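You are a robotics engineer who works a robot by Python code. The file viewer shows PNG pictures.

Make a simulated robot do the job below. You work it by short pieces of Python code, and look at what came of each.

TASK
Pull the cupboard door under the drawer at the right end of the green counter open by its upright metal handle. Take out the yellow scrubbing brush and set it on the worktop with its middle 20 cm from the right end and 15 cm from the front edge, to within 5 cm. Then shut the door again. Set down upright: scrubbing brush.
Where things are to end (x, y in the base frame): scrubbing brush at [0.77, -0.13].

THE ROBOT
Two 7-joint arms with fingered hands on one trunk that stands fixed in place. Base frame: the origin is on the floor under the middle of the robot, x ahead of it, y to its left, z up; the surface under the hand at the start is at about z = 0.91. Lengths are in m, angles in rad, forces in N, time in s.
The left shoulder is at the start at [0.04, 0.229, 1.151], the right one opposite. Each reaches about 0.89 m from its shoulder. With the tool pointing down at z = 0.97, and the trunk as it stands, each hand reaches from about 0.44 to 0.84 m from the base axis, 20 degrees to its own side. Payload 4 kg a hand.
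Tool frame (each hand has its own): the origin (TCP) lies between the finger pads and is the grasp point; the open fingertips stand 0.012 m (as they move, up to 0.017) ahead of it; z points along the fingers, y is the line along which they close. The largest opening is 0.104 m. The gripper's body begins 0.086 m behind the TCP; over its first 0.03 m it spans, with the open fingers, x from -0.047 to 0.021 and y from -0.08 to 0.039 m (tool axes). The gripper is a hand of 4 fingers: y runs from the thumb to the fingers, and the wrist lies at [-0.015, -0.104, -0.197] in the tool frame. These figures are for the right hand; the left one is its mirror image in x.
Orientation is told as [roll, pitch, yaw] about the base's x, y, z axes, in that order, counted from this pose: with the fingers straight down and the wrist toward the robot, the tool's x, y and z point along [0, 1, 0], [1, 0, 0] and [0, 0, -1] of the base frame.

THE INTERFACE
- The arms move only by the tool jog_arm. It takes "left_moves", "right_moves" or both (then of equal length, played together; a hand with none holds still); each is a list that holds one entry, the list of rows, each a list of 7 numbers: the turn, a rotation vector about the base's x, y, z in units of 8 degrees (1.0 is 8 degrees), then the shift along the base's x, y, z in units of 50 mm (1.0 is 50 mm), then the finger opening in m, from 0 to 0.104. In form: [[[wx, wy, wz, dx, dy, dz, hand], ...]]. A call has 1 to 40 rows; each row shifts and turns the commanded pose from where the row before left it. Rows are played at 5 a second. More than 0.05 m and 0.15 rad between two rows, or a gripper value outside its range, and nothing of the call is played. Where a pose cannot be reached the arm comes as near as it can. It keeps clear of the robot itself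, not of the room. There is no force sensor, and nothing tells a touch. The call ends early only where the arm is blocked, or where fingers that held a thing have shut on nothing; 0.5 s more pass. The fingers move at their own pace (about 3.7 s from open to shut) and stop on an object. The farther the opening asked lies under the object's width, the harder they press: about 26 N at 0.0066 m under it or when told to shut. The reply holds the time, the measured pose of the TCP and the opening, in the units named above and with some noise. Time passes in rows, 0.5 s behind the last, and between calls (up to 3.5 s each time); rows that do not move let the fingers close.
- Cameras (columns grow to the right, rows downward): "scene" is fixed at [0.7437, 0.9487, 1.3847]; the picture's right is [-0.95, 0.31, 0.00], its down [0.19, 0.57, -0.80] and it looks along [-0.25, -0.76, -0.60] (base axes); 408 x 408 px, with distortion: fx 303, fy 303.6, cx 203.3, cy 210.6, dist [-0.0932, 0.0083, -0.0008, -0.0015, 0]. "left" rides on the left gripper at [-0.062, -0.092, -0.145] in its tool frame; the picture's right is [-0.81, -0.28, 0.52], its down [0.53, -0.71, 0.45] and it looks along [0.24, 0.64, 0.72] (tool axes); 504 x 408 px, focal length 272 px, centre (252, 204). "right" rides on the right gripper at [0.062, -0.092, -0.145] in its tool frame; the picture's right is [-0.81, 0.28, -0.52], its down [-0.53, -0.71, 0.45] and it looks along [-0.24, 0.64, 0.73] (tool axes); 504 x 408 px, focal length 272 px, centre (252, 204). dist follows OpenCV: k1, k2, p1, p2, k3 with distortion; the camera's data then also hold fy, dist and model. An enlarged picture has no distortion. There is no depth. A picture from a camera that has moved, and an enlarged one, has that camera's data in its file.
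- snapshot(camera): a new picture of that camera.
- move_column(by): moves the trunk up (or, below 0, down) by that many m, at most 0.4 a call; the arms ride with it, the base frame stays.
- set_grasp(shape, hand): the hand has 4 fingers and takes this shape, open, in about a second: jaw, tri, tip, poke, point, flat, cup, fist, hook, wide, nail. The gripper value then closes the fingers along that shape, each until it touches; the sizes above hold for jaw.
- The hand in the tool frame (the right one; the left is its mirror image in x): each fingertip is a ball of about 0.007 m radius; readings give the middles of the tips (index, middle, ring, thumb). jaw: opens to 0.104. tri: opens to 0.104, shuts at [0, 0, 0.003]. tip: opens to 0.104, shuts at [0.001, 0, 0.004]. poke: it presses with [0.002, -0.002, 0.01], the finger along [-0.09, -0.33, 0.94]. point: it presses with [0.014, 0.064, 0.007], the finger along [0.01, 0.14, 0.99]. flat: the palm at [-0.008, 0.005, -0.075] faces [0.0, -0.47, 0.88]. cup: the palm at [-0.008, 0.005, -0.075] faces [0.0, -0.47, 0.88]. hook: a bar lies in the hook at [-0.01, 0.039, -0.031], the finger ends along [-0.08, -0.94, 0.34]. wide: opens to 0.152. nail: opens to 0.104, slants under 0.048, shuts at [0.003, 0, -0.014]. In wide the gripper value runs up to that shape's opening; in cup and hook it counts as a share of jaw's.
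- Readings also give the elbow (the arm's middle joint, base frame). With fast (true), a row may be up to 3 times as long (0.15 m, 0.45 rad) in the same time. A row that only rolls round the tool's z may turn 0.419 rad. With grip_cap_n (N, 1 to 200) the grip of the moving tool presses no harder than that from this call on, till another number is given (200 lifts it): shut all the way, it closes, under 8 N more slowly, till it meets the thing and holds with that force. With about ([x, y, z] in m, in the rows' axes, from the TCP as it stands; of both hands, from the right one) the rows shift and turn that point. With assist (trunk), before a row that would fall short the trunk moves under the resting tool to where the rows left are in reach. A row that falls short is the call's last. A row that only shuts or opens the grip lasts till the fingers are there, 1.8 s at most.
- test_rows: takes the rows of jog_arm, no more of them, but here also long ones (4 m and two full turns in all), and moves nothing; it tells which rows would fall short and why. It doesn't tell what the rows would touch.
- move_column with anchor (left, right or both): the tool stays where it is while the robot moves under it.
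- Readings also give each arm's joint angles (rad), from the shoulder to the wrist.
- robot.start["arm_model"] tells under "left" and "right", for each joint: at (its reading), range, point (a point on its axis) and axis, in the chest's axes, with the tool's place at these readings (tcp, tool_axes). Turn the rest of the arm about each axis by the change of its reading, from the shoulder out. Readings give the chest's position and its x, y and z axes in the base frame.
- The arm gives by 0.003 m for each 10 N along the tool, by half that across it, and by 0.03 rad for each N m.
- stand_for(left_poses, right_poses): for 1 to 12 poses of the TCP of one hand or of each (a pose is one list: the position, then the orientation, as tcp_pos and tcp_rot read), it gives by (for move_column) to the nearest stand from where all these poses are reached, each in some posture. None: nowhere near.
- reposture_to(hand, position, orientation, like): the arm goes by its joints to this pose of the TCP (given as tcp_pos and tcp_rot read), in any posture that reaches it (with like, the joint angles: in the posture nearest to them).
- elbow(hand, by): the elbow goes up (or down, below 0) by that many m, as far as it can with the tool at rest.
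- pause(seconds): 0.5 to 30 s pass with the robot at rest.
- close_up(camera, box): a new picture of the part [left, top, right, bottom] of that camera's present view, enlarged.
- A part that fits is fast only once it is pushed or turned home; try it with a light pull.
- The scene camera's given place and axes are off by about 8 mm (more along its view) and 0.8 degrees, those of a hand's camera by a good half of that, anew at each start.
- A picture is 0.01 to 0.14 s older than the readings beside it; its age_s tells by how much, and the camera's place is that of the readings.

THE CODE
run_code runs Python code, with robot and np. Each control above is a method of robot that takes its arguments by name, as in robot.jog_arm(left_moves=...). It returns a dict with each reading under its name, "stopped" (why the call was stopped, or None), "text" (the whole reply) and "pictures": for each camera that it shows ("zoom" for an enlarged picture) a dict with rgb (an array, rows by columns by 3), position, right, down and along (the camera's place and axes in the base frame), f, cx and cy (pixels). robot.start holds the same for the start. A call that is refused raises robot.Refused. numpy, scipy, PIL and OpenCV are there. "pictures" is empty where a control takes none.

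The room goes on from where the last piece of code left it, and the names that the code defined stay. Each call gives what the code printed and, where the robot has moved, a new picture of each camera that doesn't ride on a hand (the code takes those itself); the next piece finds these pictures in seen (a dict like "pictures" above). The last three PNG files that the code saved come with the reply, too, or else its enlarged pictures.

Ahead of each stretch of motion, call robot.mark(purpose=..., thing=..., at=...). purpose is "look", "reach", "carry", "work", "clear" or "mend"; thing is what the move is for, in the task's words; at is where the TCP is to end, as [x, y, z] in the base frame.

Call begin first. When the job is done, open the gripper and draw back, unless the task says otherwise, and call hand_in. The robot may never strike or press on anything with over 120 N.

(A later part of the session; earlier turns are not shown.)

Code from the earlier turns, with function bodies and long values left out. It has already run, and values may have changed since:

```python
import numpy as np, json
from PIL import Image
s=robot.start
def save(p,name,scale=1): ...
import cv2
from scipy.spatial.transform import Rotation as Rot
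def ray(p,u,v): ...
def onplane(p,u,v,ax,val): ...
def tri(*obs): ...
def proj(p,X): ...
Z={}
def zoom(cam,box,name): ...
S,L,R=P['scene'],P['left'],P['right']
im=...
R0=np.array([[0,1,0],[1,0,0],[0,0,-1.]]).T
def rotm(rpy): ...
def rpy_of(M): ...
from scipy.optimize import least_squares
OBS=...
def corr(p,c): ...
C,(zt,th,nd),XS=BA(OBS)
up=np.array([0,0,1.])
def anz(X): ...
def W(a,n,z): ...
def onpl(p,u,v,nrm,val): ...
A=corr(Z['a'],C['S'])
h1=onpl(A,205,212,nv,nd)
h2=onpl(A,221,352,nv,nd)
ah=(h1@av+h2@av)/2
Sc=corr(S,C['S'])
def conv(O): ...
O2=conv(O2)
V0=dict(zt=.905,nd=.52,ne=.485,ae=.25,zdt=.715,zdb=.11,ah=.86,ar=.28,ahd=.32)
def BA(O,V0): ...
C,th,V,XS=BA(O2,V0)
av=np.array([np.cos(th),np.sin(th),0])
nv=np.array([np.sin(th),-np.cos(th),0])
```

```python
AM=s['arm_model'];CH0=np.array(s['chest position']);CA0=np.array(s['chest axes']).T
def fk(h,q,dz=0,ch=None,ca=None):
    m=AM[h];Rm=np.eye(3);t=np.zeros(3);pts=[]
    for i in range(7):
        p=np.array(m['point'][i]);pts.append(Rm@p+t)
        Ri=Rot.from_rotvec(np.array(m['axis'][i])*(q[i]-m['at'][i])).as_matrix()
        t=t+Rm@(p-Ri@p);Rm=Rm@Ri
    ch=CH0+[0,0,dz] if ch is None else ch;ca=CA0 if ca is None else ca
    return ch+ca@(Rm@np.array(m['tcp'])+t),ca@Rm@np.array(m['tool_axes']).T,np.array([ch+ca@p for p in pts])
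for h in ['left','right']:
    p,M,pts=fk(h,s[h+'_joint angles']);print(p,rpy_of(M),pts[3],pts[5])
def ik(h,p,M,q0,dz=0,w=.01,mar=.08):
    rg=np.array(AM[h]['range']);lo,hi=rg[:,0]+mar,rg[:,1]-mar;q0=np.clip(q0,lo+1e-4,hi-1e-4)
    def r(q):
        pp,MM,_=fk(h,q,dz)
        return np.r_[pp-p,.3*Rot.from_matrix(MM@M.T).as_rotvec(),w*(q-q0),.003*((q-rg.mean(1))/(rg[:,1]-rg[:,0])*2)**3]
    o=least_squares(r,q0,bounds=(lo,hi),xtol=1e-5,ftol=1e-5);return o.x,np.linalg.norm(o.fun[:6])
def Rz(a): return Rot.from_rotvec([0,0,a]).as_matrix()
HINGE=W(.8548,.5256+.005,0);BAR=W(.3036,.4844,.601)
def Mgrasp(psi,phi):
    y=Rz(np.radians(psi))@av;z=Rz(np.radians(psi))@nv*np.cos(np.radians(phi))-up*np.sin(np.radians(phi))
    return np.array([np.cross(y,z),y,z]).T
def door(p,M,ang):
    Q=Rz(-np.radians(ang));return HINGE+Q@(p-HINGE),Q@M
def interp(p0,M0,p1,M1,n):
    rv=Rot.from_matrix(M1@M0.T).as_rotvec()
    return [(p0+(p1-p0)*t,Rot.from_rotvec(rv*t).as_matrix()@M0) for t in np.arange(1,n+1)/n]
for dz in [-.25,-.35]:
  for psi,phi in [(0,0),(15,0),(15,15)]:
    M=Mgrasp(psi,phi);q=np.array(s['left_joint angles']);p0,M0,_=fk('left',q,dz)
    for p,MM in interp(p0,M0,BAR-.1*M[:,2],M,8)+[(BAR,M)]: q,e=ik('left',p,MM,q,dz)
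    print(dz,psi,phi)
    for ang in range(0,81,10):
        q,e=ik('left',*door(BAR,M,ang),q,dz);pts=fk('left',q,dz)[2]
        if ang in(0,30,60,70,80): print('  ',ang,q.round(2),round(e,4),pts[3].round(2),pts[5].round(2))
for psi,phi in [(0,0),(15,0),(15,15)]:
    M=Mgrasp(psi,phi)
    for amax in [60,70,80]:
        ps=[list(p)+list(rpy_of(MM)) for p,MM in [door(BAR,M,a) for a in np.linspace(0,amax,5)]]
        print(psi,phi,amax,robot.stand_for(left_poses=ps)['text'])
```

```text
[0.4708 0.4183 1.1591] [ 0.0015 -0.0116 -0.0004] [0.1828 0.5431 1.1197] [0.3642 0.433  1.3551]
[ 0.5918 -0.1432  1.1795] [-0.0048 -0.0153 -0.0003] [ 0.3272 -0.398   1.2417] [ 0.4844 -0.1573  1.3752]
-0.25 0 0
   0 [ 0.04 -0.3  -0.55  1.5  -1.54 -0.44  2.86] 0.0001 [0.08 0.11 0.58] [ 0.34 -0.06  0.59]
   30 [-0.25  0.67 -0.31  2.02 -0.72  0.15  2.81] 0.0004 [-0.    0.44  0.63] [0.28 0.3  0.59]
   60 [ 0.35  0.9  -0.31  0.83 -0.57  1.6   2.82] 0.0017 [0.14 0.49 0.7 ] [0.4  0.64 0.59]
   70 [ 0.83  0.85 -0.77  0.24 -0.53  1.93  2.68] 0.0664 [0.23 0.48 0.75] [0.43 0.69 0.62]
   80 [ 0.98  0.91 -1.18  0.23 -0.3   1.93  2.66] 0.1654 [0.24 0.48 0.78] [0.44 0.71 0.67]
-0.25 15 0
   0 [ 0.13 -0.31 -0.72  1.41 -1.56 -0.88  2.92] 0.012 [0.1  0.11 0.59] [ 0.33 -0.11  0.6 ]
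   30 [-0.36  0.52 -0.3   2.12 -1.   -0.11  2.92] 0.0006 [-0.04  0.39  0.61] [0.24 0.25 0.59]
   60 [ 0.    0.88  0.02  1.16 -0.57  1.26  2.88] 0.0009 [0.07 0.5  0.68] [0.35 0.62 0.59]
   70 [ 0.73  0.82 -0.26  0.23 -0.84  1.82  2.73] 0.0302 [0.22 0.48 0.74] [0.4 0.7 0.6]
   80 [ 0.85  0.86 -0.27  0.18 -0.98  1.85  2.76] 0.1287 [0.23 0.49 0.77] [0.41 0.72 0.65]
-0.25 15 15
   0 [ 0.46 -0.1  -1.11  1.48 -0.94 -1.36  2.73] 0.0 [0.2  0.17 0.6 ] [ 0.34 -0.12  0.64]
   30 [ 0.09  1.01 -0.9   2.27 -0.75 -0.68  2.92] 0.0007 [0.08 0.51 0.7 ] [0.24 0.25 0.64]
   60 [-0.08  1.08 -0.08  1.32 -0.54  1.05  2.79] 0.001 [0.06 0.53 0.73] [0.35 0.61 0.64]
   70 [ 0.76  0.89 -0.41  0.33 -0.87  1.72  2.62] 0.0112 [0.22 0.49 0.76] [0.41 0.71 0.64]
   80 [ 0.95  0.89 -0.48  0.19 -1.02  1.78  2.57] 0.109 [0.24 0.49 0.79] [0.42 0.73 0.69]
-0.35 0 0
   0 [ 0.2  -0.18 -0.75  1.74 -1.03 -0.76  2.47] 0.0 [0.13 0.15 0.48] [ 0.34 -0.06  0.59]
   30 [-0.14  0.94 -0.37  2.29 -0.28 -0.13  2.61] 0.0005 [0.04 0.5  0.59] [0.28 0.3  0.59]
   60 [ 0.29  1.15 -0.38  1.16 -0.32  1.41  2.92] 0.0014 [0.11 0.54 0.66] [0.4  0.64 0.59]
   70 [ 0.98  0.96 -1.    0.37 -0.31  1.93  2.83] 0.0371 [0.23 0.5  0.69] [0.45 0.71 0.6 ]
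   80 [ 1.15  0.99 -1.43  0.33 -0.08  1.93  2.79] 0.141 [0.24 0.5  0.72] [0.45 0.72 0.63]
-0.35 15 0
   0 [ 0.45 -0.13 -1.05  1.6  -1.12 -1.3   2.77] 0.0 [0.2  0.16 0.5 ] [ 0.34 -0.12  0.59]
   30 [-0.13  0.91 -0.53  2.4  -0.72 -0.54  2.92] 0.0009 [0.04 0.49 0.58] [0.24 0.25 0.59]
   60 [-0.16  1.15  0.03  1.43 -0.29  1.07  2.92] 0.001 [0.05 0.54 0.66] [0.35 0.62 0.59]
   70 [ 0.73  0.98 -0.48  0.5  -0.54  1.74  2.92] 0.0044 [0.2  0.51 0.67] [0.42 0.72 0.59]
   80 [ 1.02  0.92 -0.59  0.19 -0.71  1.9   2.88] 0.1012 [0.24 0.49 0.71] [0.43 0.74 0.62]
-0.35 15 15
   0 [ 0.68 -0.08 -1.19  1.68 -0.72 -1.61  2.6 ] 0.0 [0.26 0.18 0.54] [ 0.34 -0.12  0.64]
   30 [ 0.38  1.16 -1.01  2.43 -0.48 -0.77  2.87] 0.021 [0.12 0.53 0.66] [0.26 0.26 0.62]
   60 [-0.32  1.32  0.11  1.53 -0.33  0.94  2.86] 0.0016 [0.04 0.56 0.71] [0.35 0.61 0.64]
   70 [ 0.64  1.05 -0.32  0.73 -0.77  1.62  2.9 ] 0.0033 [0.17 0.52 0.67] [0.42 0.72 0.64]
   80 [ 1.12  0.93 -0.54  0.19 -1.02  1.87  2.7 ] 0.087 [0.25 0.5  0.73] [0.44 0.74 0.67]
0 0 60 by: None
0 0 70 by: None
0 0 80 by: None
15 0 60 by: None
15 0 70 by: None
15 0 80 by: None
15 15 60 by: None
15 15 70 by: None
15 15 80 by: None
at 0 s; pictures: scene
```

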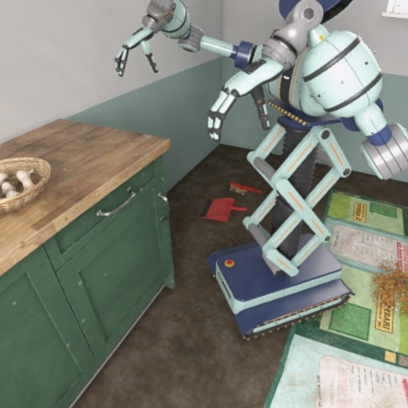

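```python
import time
_fk=fk
def fk(h,q,dz=0):
    p,M,pts=_fk(h,q,dz);return CA0@p,CA0@M,pts@CA0.T
def pose(p,M): return [float(v) for v in list(p)+list(rpy_of(M))]
t0=time.time()
FL=np.diag([-1,-1,1.])
for h,flip in [('left',0),('left',1)]:
  for psi,phi in [(-20,0),(0,0),(20,0),(-20,25),(0,25),(20,25),(0,45),(20,45)]:
    M=Mgrasp(psi,phi)@(FL if flip else np.eye(3));out=[]
    for a in [0,15,30,45,60,70]:
        r=robot.stand_for(**{h+'_poses':[pose(*door(BAR,M,a))]});out.append(r.get('by'))
    print(h,flip,psi,phi,out,round(time.time()-t0))
    if time.time()-t0>200: break
```

```text
left 0 -20 0 [-0.1, -0.2, -0.2, -0.3, None, None] 1
left 0 0 0 [None, 0.0, -0.1, -0.2, -0.3, None] 2
left 0 20 0 [None, None, -0.1, -0.2, -0.3, None] 3
left 0 -20 25 [-0.3, -0.1, -0.1, -0.2, -0.3, None] 3
left 0 0 25 [-0.3, None, -0.1, -0.1, -0.3, None] 4
left 0 20 25 [-0.3, None, 0.0, -0.1, -0.3, -0.3] 5
left 0 0 45 [-0.2, -0.2, 0.0, -0.1, -0.3, None] 6
left 0 20 45 [-0.3, -0.3, 0.0, 0.0, -0.2, -0.3] 7
left 1 -20 0 [-0.3, -0.3, -0.3, None, None, None] 7
left 1 0 0 [-0.3, -0.3, -0.3, -0.3, None, None] 8
left 1 20 0 [-0.3, -0.2, -0.2, -0.3, None, None] 9
left 1 -20 25 [-0.3, -0.3, -0.3, -0.3, None, None] 10
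left 1 0 25 [-0.3, -0.2, -0.2, -0.3, None, None] 11
left 1 20 25 [-0.2, -0.1, -0.1, -0.3, None, None] 11
left 1 0 45 [-0.3, -0.2, -0.2, -0.3, -0.3, None] 12
left 1 20 45 [-0.2, -0.1, -0.1, -0.2, -0.3, None] 13
at 0 s; pictures: scene
```

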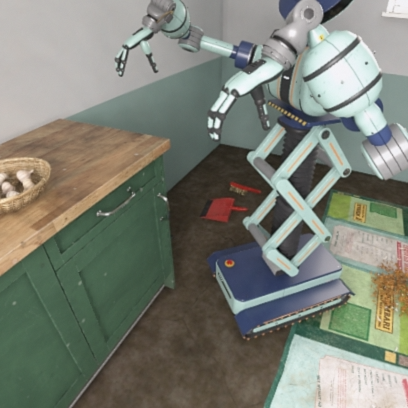

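```python
def mkrows(p0,M0,seq,g):
    rows=[]
    gs=g if hasattr(g,'__len__') else [g]*len(seq)
    for (p,M),gi in zip(seq,gs):
        rv=Rot.from_matrix(M@M0.T).as_rotvec()
        rows.append([float(v) for v in list(rv/np.radians(8))+list((p-p0)/.05)+[gi]]);p0,M0=p,M
    return [rows]
last=s
def cur(h): return np.array(last[h+'_tcp_pos']),rotm(last[h+'_tcp_rot'])
def testdoor(psi0,psi1,phi,dz,amax=70):
    p0,M0=cur('left');o=np.array([0,0,-dz]);M=Mgrasp(psi0,phi)
    seq=interp(p0,M0,BAR-.1*M[:,2]+o,M,14)+[(BAR+o-.05*M[:,2],M),(BAR+o,M)]
    for a in np.arange(5,amax+1,5):
        p,MM=door(BAR,Mgrasp(psi0+(psi1-psi0)*a/amax,phi),a);seq.append((p+o,MM))
    r=robot.test_rows(left_moves=mkrows(p0,M0,seq,.05));print(psi0,psi1,phi,dz,r['text'][:700],'\n')
for args in [(-20,-20,15,-.3),(-20,15,0,-.3),(-20,15,15,-.3),(-20,15,15,-.35),(-10,-10,25,-.35),(-10,10,25,-.35),(0,0,30,-.35)]: testdoor(*args)
```

```text
-20 -20 15 -0.3 left hand would fall short: row 29, 30 (row 29: joint 6 at its end (1 is at the shoulder); short by 0.027 m and 0.052 rad; no clear posture reaches the last pose from here; with assist the robot looks for a place from which the rows are in reach)
left fingertips at the last pose, as now bent (base frame): [[0.53, 0.465, 0.905], [0.534, 0.467, 0.889], [0.54, 0.472, 0.873], [0.449, 0.549, 0.9]] 

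-20 15 0 -0.3 left hand would fall short: row 30 (row 30: the arm is stretched; short by 0.012 m and 0.017 rad; the last pose is in reach with the trunk moved by -0.05 m; with assist the robot looks for a place from which the rows are in reach)
left fingertips at the last pose, as now bent (base frame): [[0.549, 0.496, 0.906], [0.55, 0.495, 0.889], [0.551, 0.499, 0.872], [0.434, 0.516, 0.9]] 

-20 15 15 -0.3 every row is in reach
left fingertips at the last pose, as now bent (base frame): [[0.549, 0.495, 0.905], [0.55, 0.498, 0.889], [0.553, 0.506, 0.873], [0.434, 0.517, 0.9]] 

-20 15 15 -0.35 every row is in reach
left fingertips at the last pose, as now bent (base frame): [[0.549, 0.495, 0.956], [0.55, 0.498, 0.939], [0.553, 0.506, 0.924], [0.434, 0.517, 0.95]] 

-10 -10 25 -0.35 left hand would fall short: row 30 (row 30: joint 6 at its end (1 is at the shoulder); short by 0.025 m and 0.035 rad; no clear posture reaches the last pose from here; it does with the tool turned by [0.209, -0.332, 0.332] rad about the base axes; with assist the robot looks for a place from which the rows are in reach)
left fingertips at the last pose, as now bent (base frame): [[0.537, 0.471, 0.954], [0.541, 0.476, 0.938], [0.548, 0.484, 0.924], [0.442, 0.54, 0.949]] 

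-10 10 25 -0.35 every row is in reach
left fingertips at the last pose, as now bent (base frame): [[0.547, 0.489, 0.954], [0.549, 0.495, 0.938], [0.553, 0.505, 0.924], [0.434, 0.521, 0.949]] 

0 0 30 -0.35 left hand would fall short: row 30 (row 30: joint 1 at its end (1 is at the shoulder); short by 0.033 m and 0.07 rad; another posture of the arm reaches the last pose; with assist the robot looks for a place from which the rows are in reach)
left fingertips at the last pose, as now bent (base frame): [[0.543, 0.48, 0.954], [0.547, 0.486, 0.939], [0.553, 0.497, 0.926], [0.438, 0.532, 0.949]]
at 0 s; pictures: scene
```

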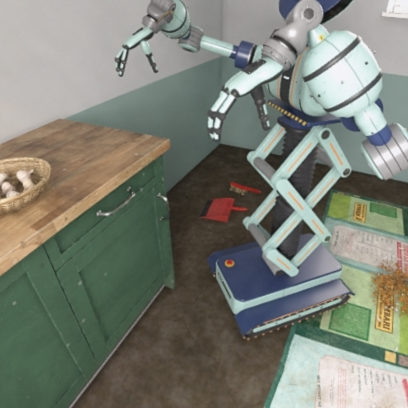

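```python
for args in [(0,0,15,-.33,60),(-5,5,10,-.33,60),(-10,10,10,-.33,65),(-10,5,0,-.33,60),(0,0,10,-.33,60),(0,10,10,-.33,65),(-10,-10,10,-.33,60)]: testdoor(*args)
```

```text
0 0 15 -0.33 every row is in reach
left fingertips at the last pose, as now bent (base frame): [[0.508, 0.402, 0.935], [0.51, 0.405, 0.918], [0.513, 0.413, 0.903], [0.396, 0.434, 0.929]] 

-5 5 10 -0.33 every row is in reach
left fingertips at the last pose, as now bent (base frame): [[0.509, 0.407, 0.935], [0.511, 0.409, 0.918], [0.513, 0.416, 0.902], [0.394, 0.428, 0.929]] 

-10 10 10 -0.33 every row is in reach
left fingertips at the last pose, as now bent (base frame): [[0.527, 0.453, 0.935], [0.529, 0.454, 0.918], [0.531, 0.461, 0.902], [0.412, 0.474, 0.93]] 

-10 5 0 -0.33 every row is in reach
left fingertips at the last pose, as now bent (base frame): [[0.509, 0.409, 0.936], [0.51, 0.408, 0.919], [0.511, 0.412, 0.902], [0.394, 0.429, 0.93]] 

0 0 10 -0.33 every row is in reach
left fingertips at the last pose, as now bent (base frame): [[0.508, 0.403, 0.935], [0.51, 0.404, 0.918], [0.513, 0.411, 0.902], [0.396, 0.434, 0.929]] 

0 10 10 -0.33 every row is in reach
left fingertips at the last pose, as now bent (base frame): [[0.528, 0.452, 0.935], [0.529, 0.454, 0.918], [0.531, 0.461, 0.902], [0.413, 0.474, 0.929]] 

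-10 -10 10 -0.33 every row is in reach
left fingertips at the last pose, as now bent (base frame): [[0.504, 0.394, 0.935], [0.506, 0.395, 0.918], [0.51, 0.401, 0.902], [0.398, 0.444, 0.93]]
at 0 s; pictures: scene
```

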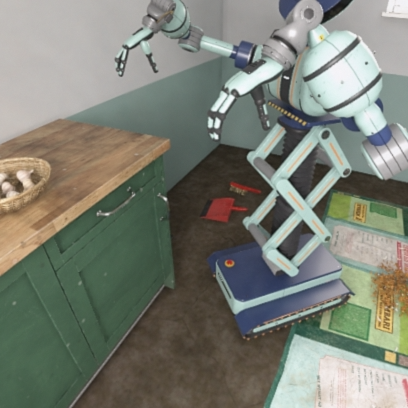

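```python
def ease(n,r=.25):
    t=(np.arange(n)+.5)/n;v=np.minimum(1,np.minimum(t,1-t)/r+.1);return np.cumsum(v)/v.sum()
def bez(ps,t):
    ps=[np.array(p,float) for p in ps]
    while len(ps)>1: ps=[a+(b-a)*t for a,b in zip(ps,ps[1:])]
    return ps[0]
def curve(ps,M0,M1,ds=.046,dr=.14,nmin=3):
    rv=Rot.from_matrix(M1@M0.T).as_rotvec()
    for n in range(nmin,41):
        ts=np.r_[0,ease(n)];Pp=np.array([bez(ps,t) for t in ts])
        if np.linalg.norm(np.diff(Pp,axis=0),axis=1).max()<=ds and np.diff(ts).max()*np.linalg.norm(rv)<=dr: break
    return [(p,Rot.from_rotvec(rv*t).as_matrix()@M0) for p,t in zip(Pp[1:],ts[1:])]
def show(r):
    global last
    last=r;print('stopped',r['stopped'],'t',r['time'],'trunk',r['trunk travel left (down, up)'],r['chest position'])
    for h in['left','right']: print(h,r[h+'_tcp_pos'],r[h+'_tcp_rot'],r[h+'_gripper_width'],'q',r[h+'_joint angles'],'elbow',r[h+'_elbow'])
MG=Mgrasp(-5,10);DZ=-.33
pl,Ml=cur('left');pr,Mr=cur('right')
pre=BAR-.10*MG[:,2]
sl=curve([pl,pre-[0,0,DZ]],Ml,MG,nmin=16)
sr=curve([pr,[.45,-.30,1.13],[.43,-.33,.89]],Mr,rotm([0,-.17,0]),nmin=len(sl))
Lm=mkrows(pl,Ml,sl,np.linspace(.1,.06,len(sl)));Rm=mkrows(pr,Mr,sr,.104)
t=robot.test_rows(left_moves=Lm,right_moves=Rm);print(len(sl),len(sr),t['text'])
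print('bin',[onplane(R,255,400,2,z) for z in(.3,.45,.6)])
if t['text'].startswith('every row'):
    robot.mark(purpose='reach',thing='upright metal handle of the cupboard door',at=[float(v) for v in BAR])
    show(robot.jog_arm(left_moves=Lm,right_moves=Rm))
    if not last['stopped']:
        L1=robot.snapshot(camera='left')['pictures']['left'];save(L1,'L1.png',2);st1=last
        R1=robot.snapshot(camera='right')['pictures']['right'];save(R1,'R1.png',2)
```

```text
16 16 every row is in reach
left fingertips at the last pose, as now bent (base frame): [[0.54, -0.013, 0.954], [0.539, -0.011, 0.937], [0.535, -0.005, 0.921], [0.449, -0.088, 0.948]]
right fingertips at the last pose, as now bent (base frame): [[0.486, -0.324, 0.896], [0.487, -0.341, 0.895], [0.486, -0.358, 0.899], [0.371, -0.329, 0.877]]
bin [array([ 0.6468, -0.7062,  0.3   ]), array([ 0.6277, -0.6148,  0.45  ]), array([ 0.6086, -0.5233,  0.6   ])]
stopped None t 4.3 trunk [-0.357, 0.15] [0.0158, -0.0044, 1.1527]
left [0.494, -0.0483, 0.9476] [-1.394, -0.001, 0.707] 0.061 q [0.194, 0.197, -0.871, 2.215, -0.663, -1.068, 2.241] elbow [0.1263, 0.2724, 0.8207]
right [0.4286, -0.33, 0.8901] [-0.003, -0.167, -0.003] 0.1038 q [1.203, 1.553, -1.522, 2.475, -2.628, 0.995, -1.876] elbow [0.0741, -0.5702, 1.14]
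at 4 s; pictures: scene, L1.png, R1.png
```

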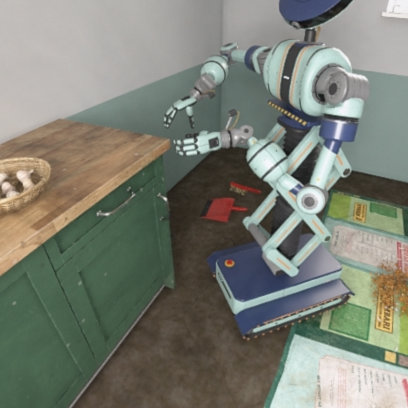

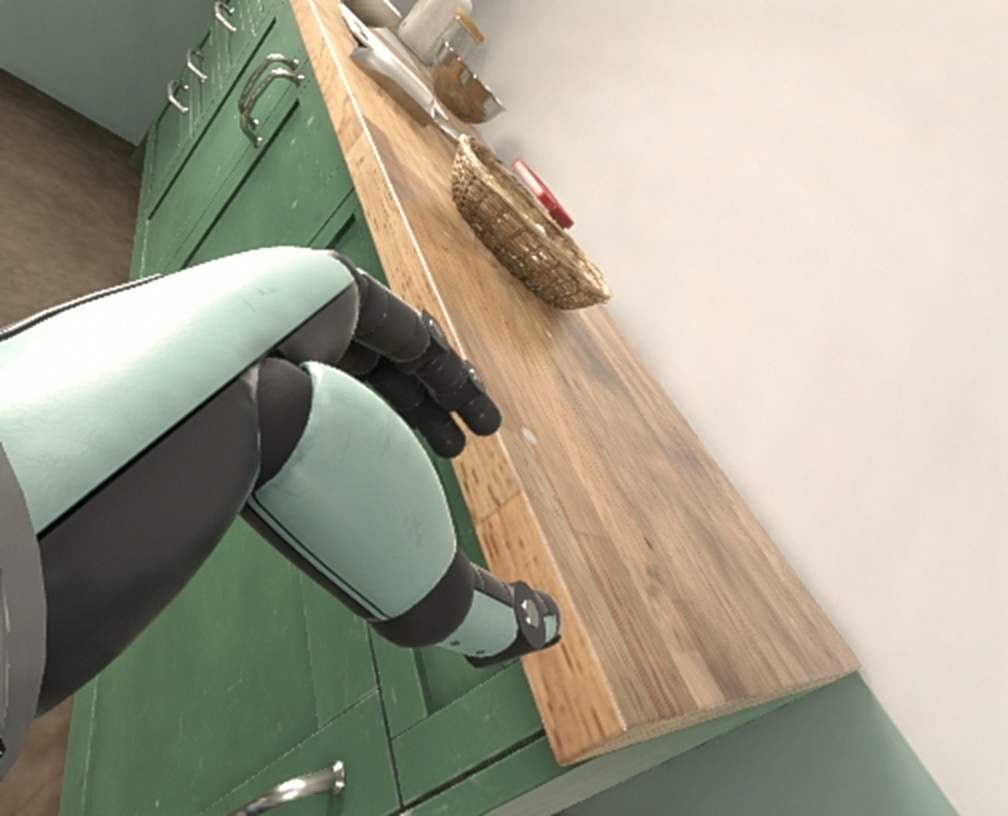

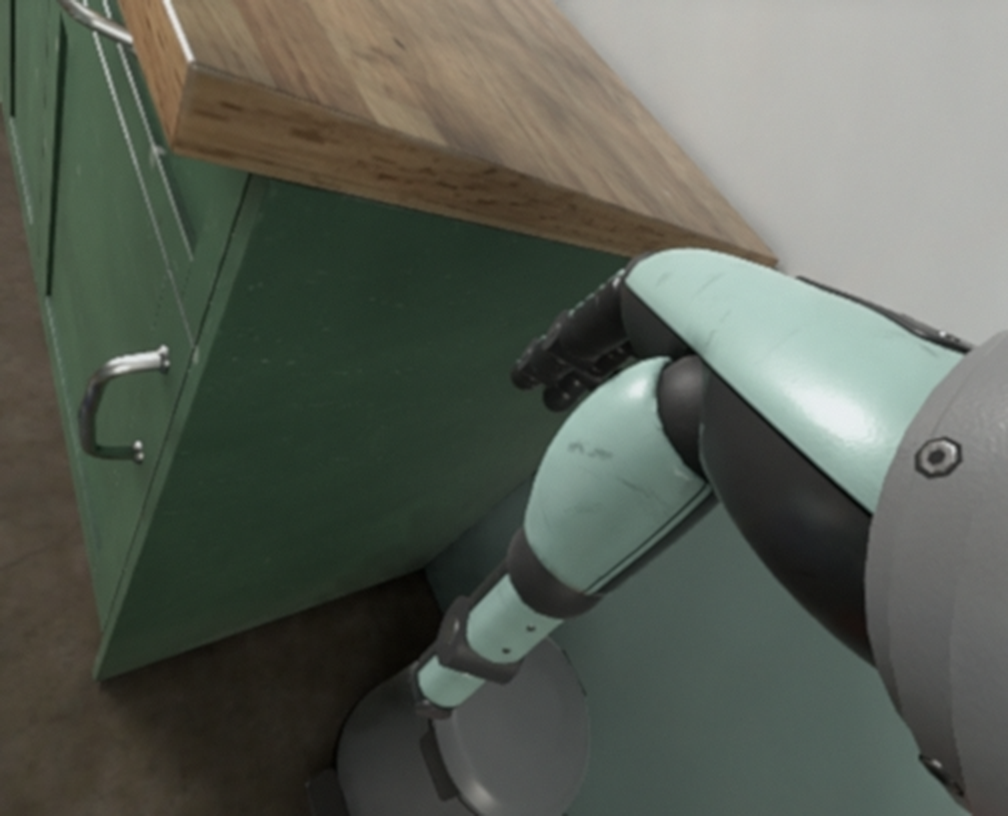

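```python
cS=lambda p:corr(p,C['S']);cL=lambda p:corr(p,C['L']);cR=lambda p:corr(p,C['R'])
X,e=tri((cR(R),255,405),(cR(R1),257,367));print('bin lid',X,e)
for nm,ob in {'h1':[(cS(Z['a']),205,212),(cL(L1),339/2,777/2),(cR(R1),165/2,360/2)],'h2':[(cS(Z['a']),221,352),(cR(R1),140/2,452/2)],'corner':[(cL(L1),626/2,732/2),(cR(R1),191/2,63/2),(cR(Z['c']),340,349)],'dtr':[(cS(Z['a']),223,124),(cL(L1),402/2,809/2),(cR(R1),193/2,346/2)],'hb':[(cS(Z['a']),262,297),(cR(Z['c']),186,185),(cR(R1),86/2,420/2)]}.items():
    X,e=tri(*ob);print(nm,X,anz(X),np.round(e,4))
```

```text
bin lid [ 0.6422 -0.7613  0.2167] [0.002392664462712375, 0.0023926644627125966]
h1 [ 0.5865 -0.1493  0.6657] [0.3034 0.5237 0.6657] [0.0018 0.0023 0.0017]
h2 [ 0.5874 -0.1485  0.5382] [0.3046 0.5237 0.5382] [0.0002 0.0002]
corner [ 0.5202 -0.1604  0.908 ] [0.2491 0.4841 0.908 ] [0.0017 0.0021 0.0022]
dtr [ 0.563  -0.1737  0.7216] [0.2695 0.5239 0.7216] [0.0024 0.0035 0.0024]
hb [ 0.5569 -0.1217  0.6007] [0.3024 0.4832 0.6007] [0.001  0.002  0.0023]
at 4 s; pictures: none, as the robot has not moved
```

```python
show(robot.move_column(by=DZ))
L2=robot.snapshot(camera='left')['pictures']['left'];st2=last
R2=robot.snapshot(camera='right')['pictures']['right']
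def over(p,pts,name,sc=2):
    im=cv2.resize(np.asarray(p['rgb']).astype(np.uint8),None,fx=sc,fy=sc,interpolation=cv2.INTER_CUBIC)
    for X in pts:
        uv=proj(p,X)*sc
        if np.all(np.abs(uv)<5000): cv2.circle(im,(int(uv[0]),int(uv[1])),4,(255,0,0),1)
    Image.fromarray(im).save(name)
HP=[W(.3035,.524,.6655),W(.3035,.524,.5375),W(.3035,.4835,.6015)]
over(cL(L2),HP,'L2.png');over(cR(R2),HP,'R2.png')
```

```text
stopped None t 5.8 trunk [-0.276, 0.231] [0.0142, -0.0044, 1.0712]
left [0.4923, -0.0467, 0.8689] [-1.394, -0.001, 0.707] 0.061 q [0.19, 0.194, -0.866, 2.215, -0.661, -1.065, 2.238] elbow [0.1235, 0.2726, 0.7381]
right [0.4288, -0.3297, 0.8096] [-0.005, -0.173, -0.003] 0.1038 q [1.274, 1.553, -1.597, 2.475, -2.639, 0.991, -1.871] elbow [0.0747, -0.5735, 1.061]
at 6 s; pictures: scene, L2.png, R2.png
```

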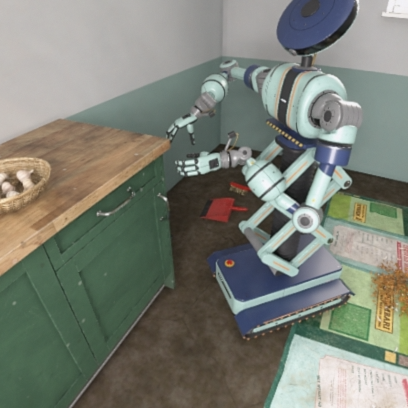

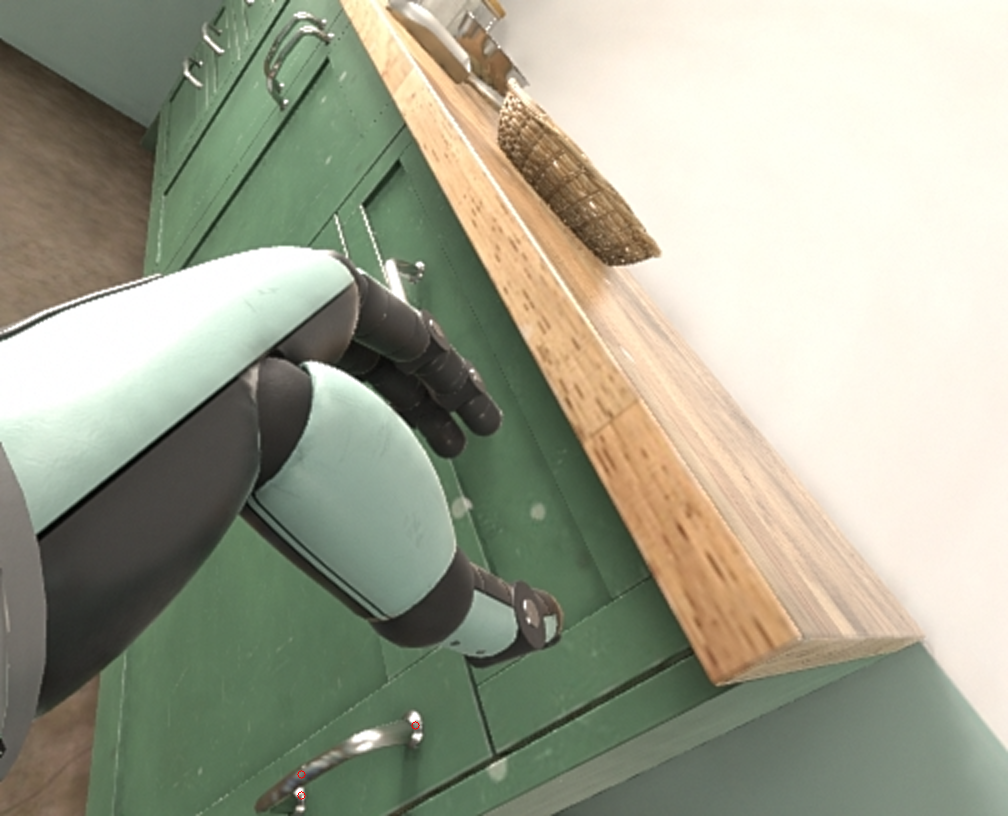

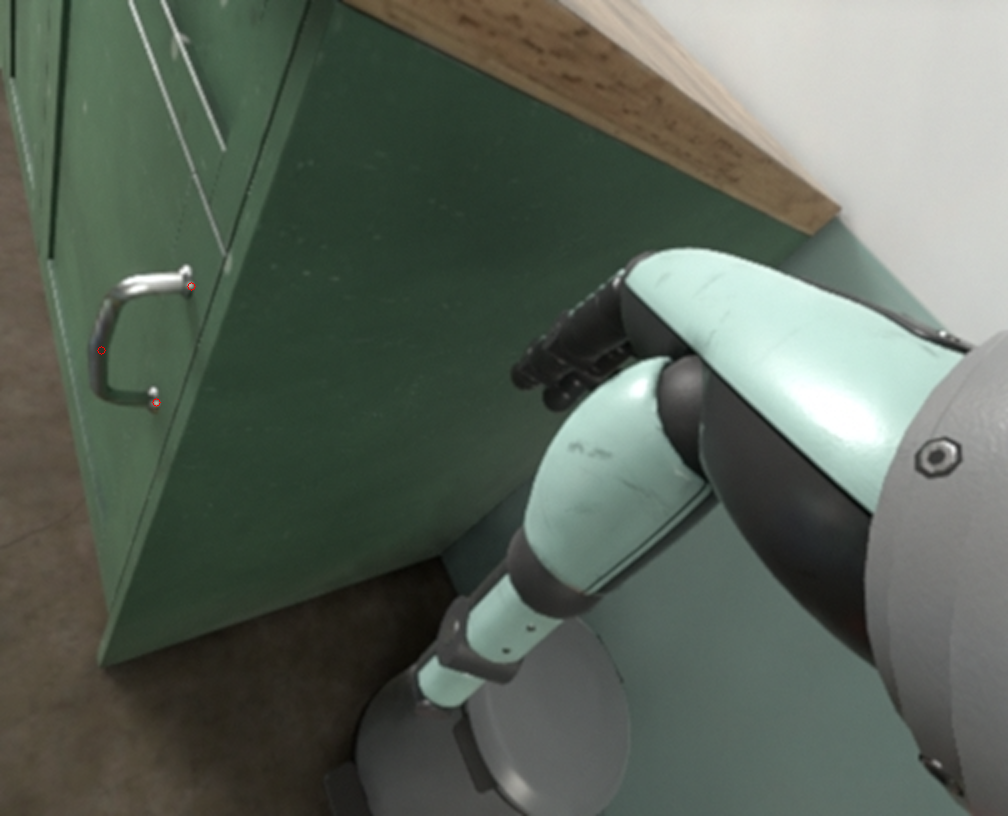

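```python
print(last['text'])
zoom('scene',[160,80,390,310],'sc');save(Z['sc'],'sc.png',2)
```

```text
time: 5.8
left_tcp_pos: [0.4923, -0.0467, 0.8689]
left_tcp_rot: [-1.394, -0.001, 0.707]
left_gripper_width: 0.061
left_shape: jaw
left_fingertips: [[-0.0057, 0.037, 0.0038], [0.0102, 0.0384, 0.0042], [0.027, 0.0376, -0.0002], [0.0002, -0.0378, 0.0028]]
left_joint angles: [0.19, 0.194, -0.866, 2.215, -0.661, -1.065, 2.238]
left_elbow: [0.1235, 0.2726, 0.7381]
left hand out of reach, approached as far as the arm can: row 1 (row 1: the arm would meet the robot's body; short by 0.249 m and 0.0 rad)
right_tcp_pos: [0.4288, -0.3297, 0.8096]
right_tcp_rot: [-0.005, -0.173, -0.003]
right_gripper_width: 0.1038
right_shape: jaw
right_fingertips: [[0.0065, 0.0583, 0.0035], [-0.0115, 0.0596, 0.0037], [-0.0278, 0.0587, 0.0001], [-0.0002, -0.0591, 0.0013]]
right_joint angles: [1.274, 1.553, -1.597, 2.475, -2.639, 0.991, -1.871]
right_elbow: [0.0747, -0.5735, 1.061]
trunk travel left (down, up): [-0.276, 0.231]
chest position: [0.0142, -0.0044, 1.0712]
chest axes: [[0.9999, 0.0001, -0.0136], [-0.0001, 1.0, 0.0045], [0.0136, -0.0045, 0.9999]]
sc (408, 408, 3) {'position': array([0.7437, 0.9487, 1.3847]), 'right': array([-0.9499,  0.3126,  0.    ]), 'down': array([ 0.1882,  0.572 , -0.7984]), 'along': array([-0.2496, -0.7584, -0.6021]), 'f': 509.5, 'cx': 74.2, 'cy': 232.0, 'age_s': 0.087}
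at 6 s; pictures: sc.png
```

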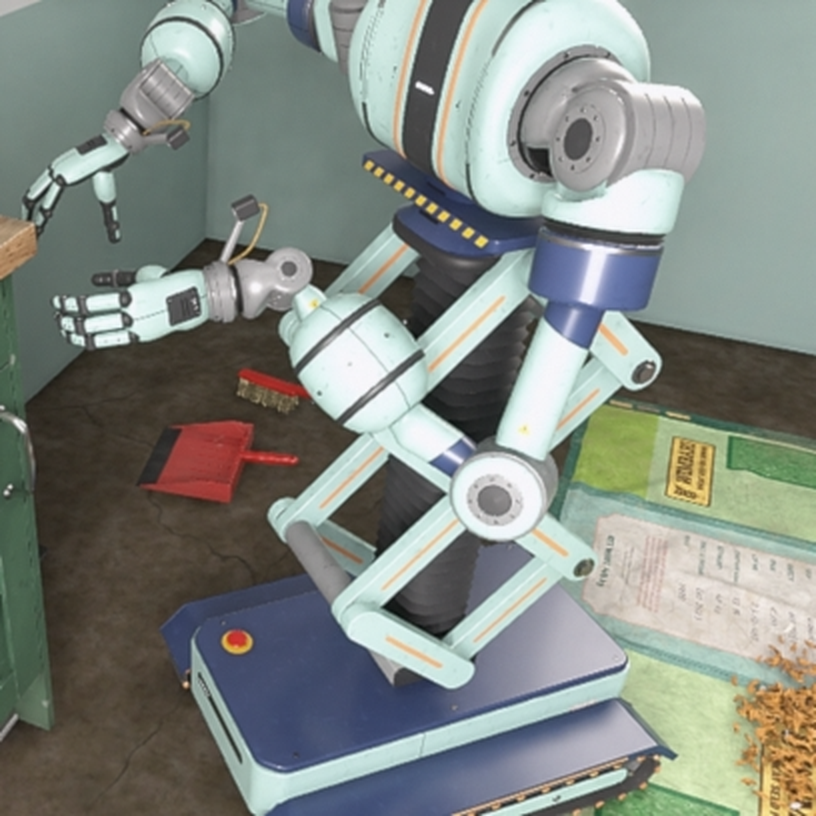

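```python
Sc=cS(S)
J={'topback':(650,268),'back1':(693,345),'front1':(556,366),'back2':(657,477),'front2':(535,507),'bot':(588,545)}
for y in [.11,.13,.15,.17]:
    print(y,{k:onplane(Sc,u/2,v/2,1,y)[[0,2]].round(3).tolist() for k,(u,v) in J.items()})
    print('  far',[onplane(Sc,u/2,v/2,1,-y+.03)[[0,2]].round(3).tolist() for u,v in[(503,316),(494,445)]])
    print('  now',[onplane(cS(Z['sc']),u/2,v/2,1,y)[[0,2]].round(3).tolist() for u,v in[(645,371),(584,567),(355,612),(462,680)]])
print('plate',[onplane(cS(Z['sc']),u/2,v/2,1,y).round(3) for (u,v),y in[((487,245),.12),((366,163),-.12)]])
print('bulge',[ (y,onplane(cS(Z['sc']),355/2,360/2,1,y)) for y in(.08,.1,.12)])
q=np.array(last['left_joint angles']);print(fk('left',q,-.081))
for psi,phi in [(-30,10),(-20,10),(-5,10),(-30,20),(-20,20),(-10,20),(-20,30),(-10,30),(0,30)]:
    M=Mgrasp(psi,phi);out=[]
    far=pose(*door(BAR,Mgrasp(10,phi),60))
    for a in [0,5,10,15,20,25,30,35,40]:
        out.append(robot.stand_for(left_poses=[pose(*door(BAR,M,a)),far]).get('by'))
    print(psi,phi,'pre',robot.stand_for(left_poses=[pose(BAR-.06*M[:,2],M),far]).get('by'),out)
```

```text
0.11 {'topback': [0.01, 0.974], 'back1': [-0.148, 0.79], 'front1': [0.176, 0.799], 'back2': [-0.163, 0.426], 'front2': [0.17, 0.431], 'bot': [-0.008, 0.243]}
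  far [[0.198, 0.815], [0.187, 0.469]]
  now [[-0.171, 0.733], [-0.179, 0.408], [0.185, 0.431], [-0.018, 0.228]]
0.13 {'topback': [0.027, 0.984], 'back1': [-0.127, 0.804], 'front1': [0.19, 0.813], 'back2': [-0.141, 0.449], 'front2': [0.183, 0.454], 'bot': [0.01, 0.27]}
  far [[0.187, 0.804], [0.176, 0.452]]
  now [[-0.149, 0.749], [-0.157, 0.431], [0.199, 0.453], [0.001, 0.256]]
0.15 {'topback': [0.045, 0.993], 'back1': [-0.105, 0.818], 'front1': [0.204, 0.827], 'back2': [-0.12, 0.472], 'front2': [0.197, 0.477], 'bot': [0.028, 0.298]}
  far [[0.176, 0.793], [0.166, 0.434]]
  now [[-0.128, 0.764], [-0.135, 0.455], [0.212, 0.476], [0.019, 0.283]]
0.17 {'topback': [0.062, 1.003], 'back1': [-0.084, 0.832], 'front1': [0.217, 0.841], 'back2': [-0.098, 0.495], 'front2': [0.211, 0.499], 'bot': [0.046, 0.325]}
  far [[0.166, 0.782], [0.155, 0.416]]
  now [[-0.106, 0.78], [-0.113, 0.478], [0.225, 0.499], [0.037, 0.311]]
plate [array([0.106, 0.12 , 0.942]), array([ 0.12 , -0.12 ,  0.949])]
bulge [(0.08, array([0.2189, 0.08  , 0.8036])), (0.1, array([0.2309, 0.1   , 0.8169])), (0.12, array([0.243 , 0.12  , 0.8303]))]
(array([ 0.4928, -0.0463,  0.8675]), array([[-0.115 ,  0.7601,  0.6396],
       [ 0.1322,  0.6497, -0.7487],
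       [-0.9846, -0.0015, -0.1753]]), array([[0.055 , 0.154 , 1.0707],
       [0.055 , 0.225 , 1.0711],
       [0.0727, 0.2455, 0.9713],
       [0.1343, 0.2703, 0.7374],
       [0.1937, 0.1891, 0.769 ],
       [0.2855, 0.0355, 0.8874],
       [0.3387, 0.0242, 0.8796]]))
-30 10 pre -0.2 [-0.2, -0.2, -0.2, -0.2, -0.2, -0.2, -0.2, -0.2, -0.2]
-20 10 pre None [None, -0.2, -0.2, -0.2, -0.2, -0.2, -0.2, -0.2, -0.2]
-5 10 pre None [None, None, None, -0.2, -0.2, -0.2, -0.2, -0.2, -0.2]
-30 20 pre -0.2 [-0.2, -0.2, -0.2, -0.2, -0.2, -0.2, -0.2, -0.2, -0.2]
-20 20 pre -0.2 [-0.2, -0.2, -0.2, -0.2, -0.2, -0.2, -0.2, -0.2, -0.2]
-10 20 pre None [None, None, -0.2, -0.2, -0.2, -0.2, -0.2, -0.2, -0.2]
-20 30 pre -0.2 [-0.2, -0.2, -0.2, -0.2, -0.2, -0.2, -0.2, -0.2, -0.2]
-10 30 pre None [None, None, -0.2, -0.2, -0.2, -0.2, -0.2, -0.2, -0.2]
0 30 pre None [None, None, -0.1, -0.2, -0.2, -0.2, -0.2, -0.2, -0.2]
at 6 s; pictures: scene
```

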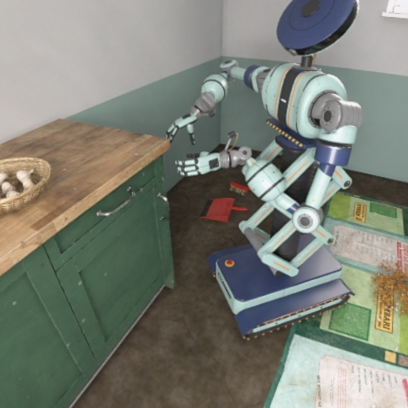

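```python
def scis(dz):
    h=(.724+dz)/4;w=np.sqrt(.245**2-h*h);pts=[]
    for y in(.12,-.12):
        ks=np.array([[.015,y,.256+4*h],[.015+w,y,.256+3*h],[.015,y,.256+2*h],[.015+w,y,.256+h]])
        for a,b in zip(ks,ks[1:]): pts+=list(np.linspace(a,b,12))
    for z in(.256+3*h,.256+h): pts+=list(np.linspace([.015+w,-.12,z],[.015+w,.12,z],12))
    return np.array(pts)
def clr(h,q,dz):
    pts=fk(h,q,dz)[2];sp=scis(dz);out=9
    for a,b,t0,t1,r in[(2,3,0,1,.04),(3,4,0,1,.04),(4,5,0,1,.04),(4,5,.5,.75,.068),(5,6,0,1,.04)]:
        for t in np.linspace(t0,t1,6): out=min(out,np.linalg.norm(sp-(pts[a]+(pts[b]-pts[a])*t),axis=1).min()-r-.025)
    return out
print('now',clr('left',q,-.081),clr('left',q,0))
def ik_el(h,p,M,q0,dz,j,val):
    def r(q):
        pp,MM,pts=fk(h,q,dz);return np.r_[pp-p,.3*Rot.from_matrix(MM@M.T).as_rotvec(),.001*(q-q0),.3*(pts[3][2]-val)]
    o=least_squares(r,q0,xtol=1e-5,ftol=1e-5);return o.x,np.linalg.norm(o.fun[:6])
for dz in[-.28,-.33]:
 for psi,phi,back in[(-25,20,.06),(-25,20,0),(-30,15,.06),(-30,15,0)]:
    M=Mgrasp(psi,phi);qq=q.copy();print(dz,psi,phi,back)
    for ez in np.arange(-.32,-.1,.04):
        qq,e=ik_el('left',BAR-back*M[:,2],M,qq,dz,0,1.151+dz+ez);print('   ',qq.round(2),round(e,3),fk('left',qq,dz)[2][3].round(2),round(clr('left',qq,dz),3))
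```

```text
now -0.0025362318518129534 0.017525002876248003
-0.28 -25 20 0.06
    [ 0.29  0.21 -0.69  2.   -0.01 -0.82  1.72] 0.0 [0.17 0.28 0.55] -0.006
    [ 0.5   0.39 -0.94  2.   -0.11 -0.84  2.11] 0.0 [0.22 0.34 0.59] 0.023
    [ 0.68  0.49 -1.16  2.   -0.18 -0.87  2.38] 0.0 [0.26 0.36 0.63] 0.044
    [ 0.86  0.54 -1.37  2.   -0.22 -0.9   2.6 ] 0.0 [0.29 0.38 0.67] 0.059
    [ 1.03  0.55 -1.57  2.   -0.25 -0.94  2.8 ] 0.0 [0.32 0.38 0.71] 0.069
    [ 1.2   0.54 -1.76  2.   -0.27 -0.98  2.98] 0.0 [0.34 0.38 0.75] 0.076
-0.28 -25 20 0
    [ 0.33  0.07 -0.73  1.82 -0.11 -0.75  1.73] 0.0 [0.18 0.23 0.55] -0.011
    [ 0.56  0.26 -1.03  1.82 -0.21 -0.8   2.19] 0.0 [0.24 0.29 0.59] 0.028
    [ 0.75  0.34 -1.25  1.82 -0.25 -0.85  2.47] 0.0 [0.28 0.32 0.63] 0.047
    [ 0.92  0.38 -1.45  1.82 -0.27 -0.9   2.69] 0.0 [0.31 0.33 0.67] 0.063
    [ 1.08  0.38 -1.64  1.82 -0.27 -0.94  2.89] 0.0 [0.34 0.33 0.71] 0.078
    [ 1.23  0.36 -1.82  1.82 -0.27 -0.98  3.07] 0.0 [0.36 0.32 0.75] 0.085
-0.28 -30 15 0.06
    [ 0.28  0.24 -0.64  1.94  0.18 -0.64  1.6 ] 0.0 [0.16 0.29 0.55] 0.003
    [ 0.47  0.43 -0.91  1.94 -0.04 -0.62  2.09] 0.0 [0.21 0.35 0.59] 0.032
    [ 0.66  0.53 -1.14  1.94 -0.2  -0.64  2.44] 0.0 [0.25 0.38 0.63] 0.051
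    [ 0.84  0.58 -1.37  1.94 -0.32 -0.69  2.72] 0.0 [0.28 0.39 0.67] 0.064
    [ 1.02  0.59 -1.58  1.94 -0.39 -0.74  2.95] 0.0 [0.31 0.39 0.71] 0.072
    [ 1.2   0.57 -1.79  1.94 -0.44 -0.81  3.16] 0.0 [0.33 0.39 0.75] 0.079
-0.28 -30 15 0
    [ 0.33  0.1  -0.7   1.78  0.06 -0.59  1.64] 0.0 [0.18 0.24 0.55] 0.0
    [ 0.55  0.29 -1.01  1.78 -0.17 -0.61  2.2 ] 0.0 [0.24 0.3  0.59] 0.031
    [ 0.74  0.38 -1.25  1.78 -0.3  -0.66  2.55] 0.0 [0.28 0.33 0.63] 0.05
    [ 0.91  0.41 -1.46  1.78 -0.37 -0.72  2.81] 0.0 [0.31 0.34 0.67] 0.066
    [ 1.08  0.42 -1.66  1.78 -0.41 -0.78  3.04] 0.0 [0.34 0.34 0.71] 0.08
    [ 1.23  0.39 -1.86  1.78 -0.43 -0.85  3.24] 0.0 [0.36 0.33 0.75] 0.089
-0.33 -25 20 0.06
    [ 0.32  0.12 -0.6   2.08  0.06 -0.97  1.59] 0.0 [0.18 0.25 0.5 ] -0.002
    [ 0.52  0.34 -0.85  2.08  0.   -0.96  1.97] 0.0 [0.23 0.32 0.54] 0.029
    [ 0.69  0.45 -1.04  2.08 -0.04 -0.97  2.23] 0.0 [0.26 0.35 0.58] 0.051
    [ 0.85  0.52 -1.23  2.08 -0.07 -0.98  2.44] 0.0 [0.29 0.37 0.62] 0.069
    [ 1.02  0.56 -1.41  2.08 -0.1  -0.99  2.62] 0.0 [0.31 0.38 0.66] 0.081
    [ 1.18  0.57 -1.59  2.08 -0.12 -1.01  2.8 ] 0.0 [0.33 0.39 0.7 ] 0.09
-0.33 -25 20 0
    [ 0.31 -0.05 -0.61  1.9  -0.03 -0.89  1.52] 0.0 [0.18 0.19 0.5 ] -0.037
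    [ 0.57  0.21 -0.92  1.9  -0.1  -0.91  2.02] 0.0 [0.25 0.28 0.54] 0.032
    [ 0.75  0.32 -1.13  1.9  -0.12 -0.94  2.3 ] 0.0 [0.29 0.31 0.58] 0.051
    [ 0.91  0.37 -1.32  1.9  -0.13 -0.96  2.51] 0.0 [0.31 0.32 0.62] 0.068
    [ 1.07  0.4  -1.5   1.9  -0.14 -0.98  2.7 ] 0.0 [0.34 0.33 0.66] 0.083
    [ 1.22  0.39 -1.67  1.9  -0.14 -1.    2.88] 0.0 [0.36 0.33 0.7 ] 0.095
-0.33 -30 15 0.06
    [ 0.3   0.16 -0.56  2.03  0.24 -0.8   1.51] 0.0 [0.17 0.27 0.5 ] 0.006
    [ 0.49  0.38 -0.82  2.03  0.1  -0.75  1.94] 0.0 [0.22 0.34 0.54] 0.035
    [ 0.66  0.5  -1.03  2.03 -0.02 -0.74  2.25] 0.0 [0.25 0.37 0.58] 0.056
    [ 0.83  0.57 -1.23  2.03 -0.11 -0.75  2.5 ] 0.0 [0.28 0.39 0.62] 0.072
    [ 1.    0.61 -1.43  2.03 -0.19 -0.78  2.73] 0.0 [0.3  0.4  0.66] 0.082
    [ 1.17  0.61 -1.63  2.03 -0.25 -0.81  2.94] 0.0 [0.32 0.4  0.7 ] 0.089
-0.33 -30 15 0
    [ 0.32  0.01 -0.6   1.87  0.14 -0.75  1.48] 0.0 [0.18 0.21 0.5 ] -0.017
    [ 0.55  0.25 -0.91  1.87 -0.02 -0.73  2.02] 0.0 [0.24 0.29 0.54] 0.033
    [ 0.73  0.36 -1.13  1.87 -0.12 -0.74  2.34] 0.0 [0.28 0.32 0.58] 0.052
    [ 0.9   0.41 -1.33  1.87 -0.19 -0.77  2.6 ] 0.0 [0.31 0.34 0.62] 0.069
    [ 1.06  0.44 -1.52  1.87 -0.24 -0.8   2.82] 0.0 [0.33 0.35 0.66] 0.084
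    [ 1.21  0.43 -1.7   1.87 -0.28 -0.84  3.02] 0.0 [0.35 0.34 0.7 ] 0.095
at 6 s; pictures: none, as the robot has not moved
```

```python
def show(r):
    global last
    last=r;print('stopped',r['stopped'],'t',r['time'],'trunk',r['trunk travel left (down, up)'],r['chest position'])
    for h in['left','right']: print(h,r[h+'_tcp_pos'],r[h+'_tcp_rot'],r[h+'_gripper_width'],'q',r[h+'_joint angles'],'elbow',r[h+'_elbow'])
    ex=[l for l in r['text'].split('\n') if l.split(':')[0] not in r]
    if ex: print('NOTE',ex)
    return not ex and not r['stopped']
def dzn(): return last['chest position'][2]-CH0[2]
BAR=W(.3035,.4835,.604);MG=Mgrasp(-25,17)
pre=BAR-.07*MG[:,2];rest=-.245
pl,Ml=cur('left');sl=curve([pl,pre-[0,0,rest]],Ml,MG,nmin=5)
Lm=mkrows(pl,Ml,sl,np.linspace(.056,.044,len(sl)))
t=robot.test_rows(left_moves=Lm);print(t['text'])
if t['text'].startswith('every'):
    robot.mark(purpose='reach',thing='upright metal handle of the cupboard door',at=[float(v) for v in BAR])
    ok=show(robot.jog_arm(left_moves=Lm))
    q=np.array(last['left_joint angles']);cs=[round(clr('left',q,d),3) for d in np.arange(-.08,-.34,-.05)];print(cs)
    if ok and min(cs)<.025:
        ok=show(robot.elbow(hand='left',by=float(last['chest position'][2]-.255-last['left_elbow'][2])))
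        q=np.array(last['left_joint angles']);cs=[round(clr('left',q,d),3) for d in np.arange(-.08,-.34,-.05)];print(cs)
    print([round(clr('right',np.array(last['right_joint angles']),d),3) for d in np.arange(-.08,-.34,-.05)])
    if min(cs)>=.025:
        show(robot.move_column(by=rest))
        L3=robot.snapshot(camera='left')['pictures']['left'];st3=last
        R3=robot.snapshot(camera='right')['pictures']['right']
        over(cL(L3),HP,'L3.png');over(cR(R3),HP,'R3.png')
```

```text
every row is in reach
left fingertips at the last pose, as now bent (base frame): [[0.571, -0.052, 0.873], [0.57, -0.047, 0.856], [0.567, -0.039, 0.842], [0.5, -0.076, 0.867]]
stopped None t 7.3 trunk [-0.276, 0.231] [0.0148, -0.0047, 1.072]
left [0.5338, -0.0586, 0.8665] [-1.275, 0.002, 0.362] 0.0456 q [0.49, 0.405, -0.864, 2.114, -0.038, -0.894, 2.063] elbow [0.2093, 0.3434, 0.7935]
right [0.4299, -0.3294, 0.8101] [-0.005, -0.173, -0.003] 0.1038 q [1.274, 1.553, -1.595, 2.475, -2.637, 0.991, -1.871] elbow [0.0733, -0.5734, 1.0598]
[np.float64(0.092), np.float64(0.077), np.float64(0.062), np.float64(0.048), np.float64(0.036), np.float64(0.024)]
stopped None t 8.1 trunk [-0.276, 0.231] [0.0148, -0.0048, 1.0725]
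left [0.5339, -0.0585, 0.8667] [-1.277, 0.002, 0.364] 0.0454 q [0.604, 0.482, -0.998, 2.114, -0.089, -0.902, 2.244] elbow [0.2337, 0.3678, 0.8176]
right [0.4297, -0.3294, 0.8099] [-0.005, -0.173, -0.003] 0.1038 q [1.272, 1.553, -1.597, 2.475, -2.639, 0.99, -1.871] elbow [0.0743, -0.5729, 1.0578]
[np.float64(0.106), np.float64(0.091), np.float64(0.076), np.float64(0.063), np.float64(0.05), np.float64(0.039)]
[np.float64(0.213), np.float64(0.212), np.float64(0.212), np.float64(0.212), np.float64(0.211), np.float64(0.211)]
stopped None t 11.7 trunk [-0.031, 0.476] [0.0122, -0.0034, 0.8266]
left [0.534, -0.0586, 0.6224] [-1.275, 0.002, 0.361] 0.0454 q [0.616, 0.48, -1.004, 2.101, -0.084, -0.897, 2.248] elbow [0.2374, 0.365, 0.5739]
right [0.4283, -0.3297, 0.5646] [-0.005, -0.173, -0.003] 0.1038 q [1.232, 1.548, -1.55, 2.464, -2.63, 0.99, -1.878] elbow [0.076, -0.5722, 0.8148]
at 12 s; pictures: scene, L3.png, R3.png
```

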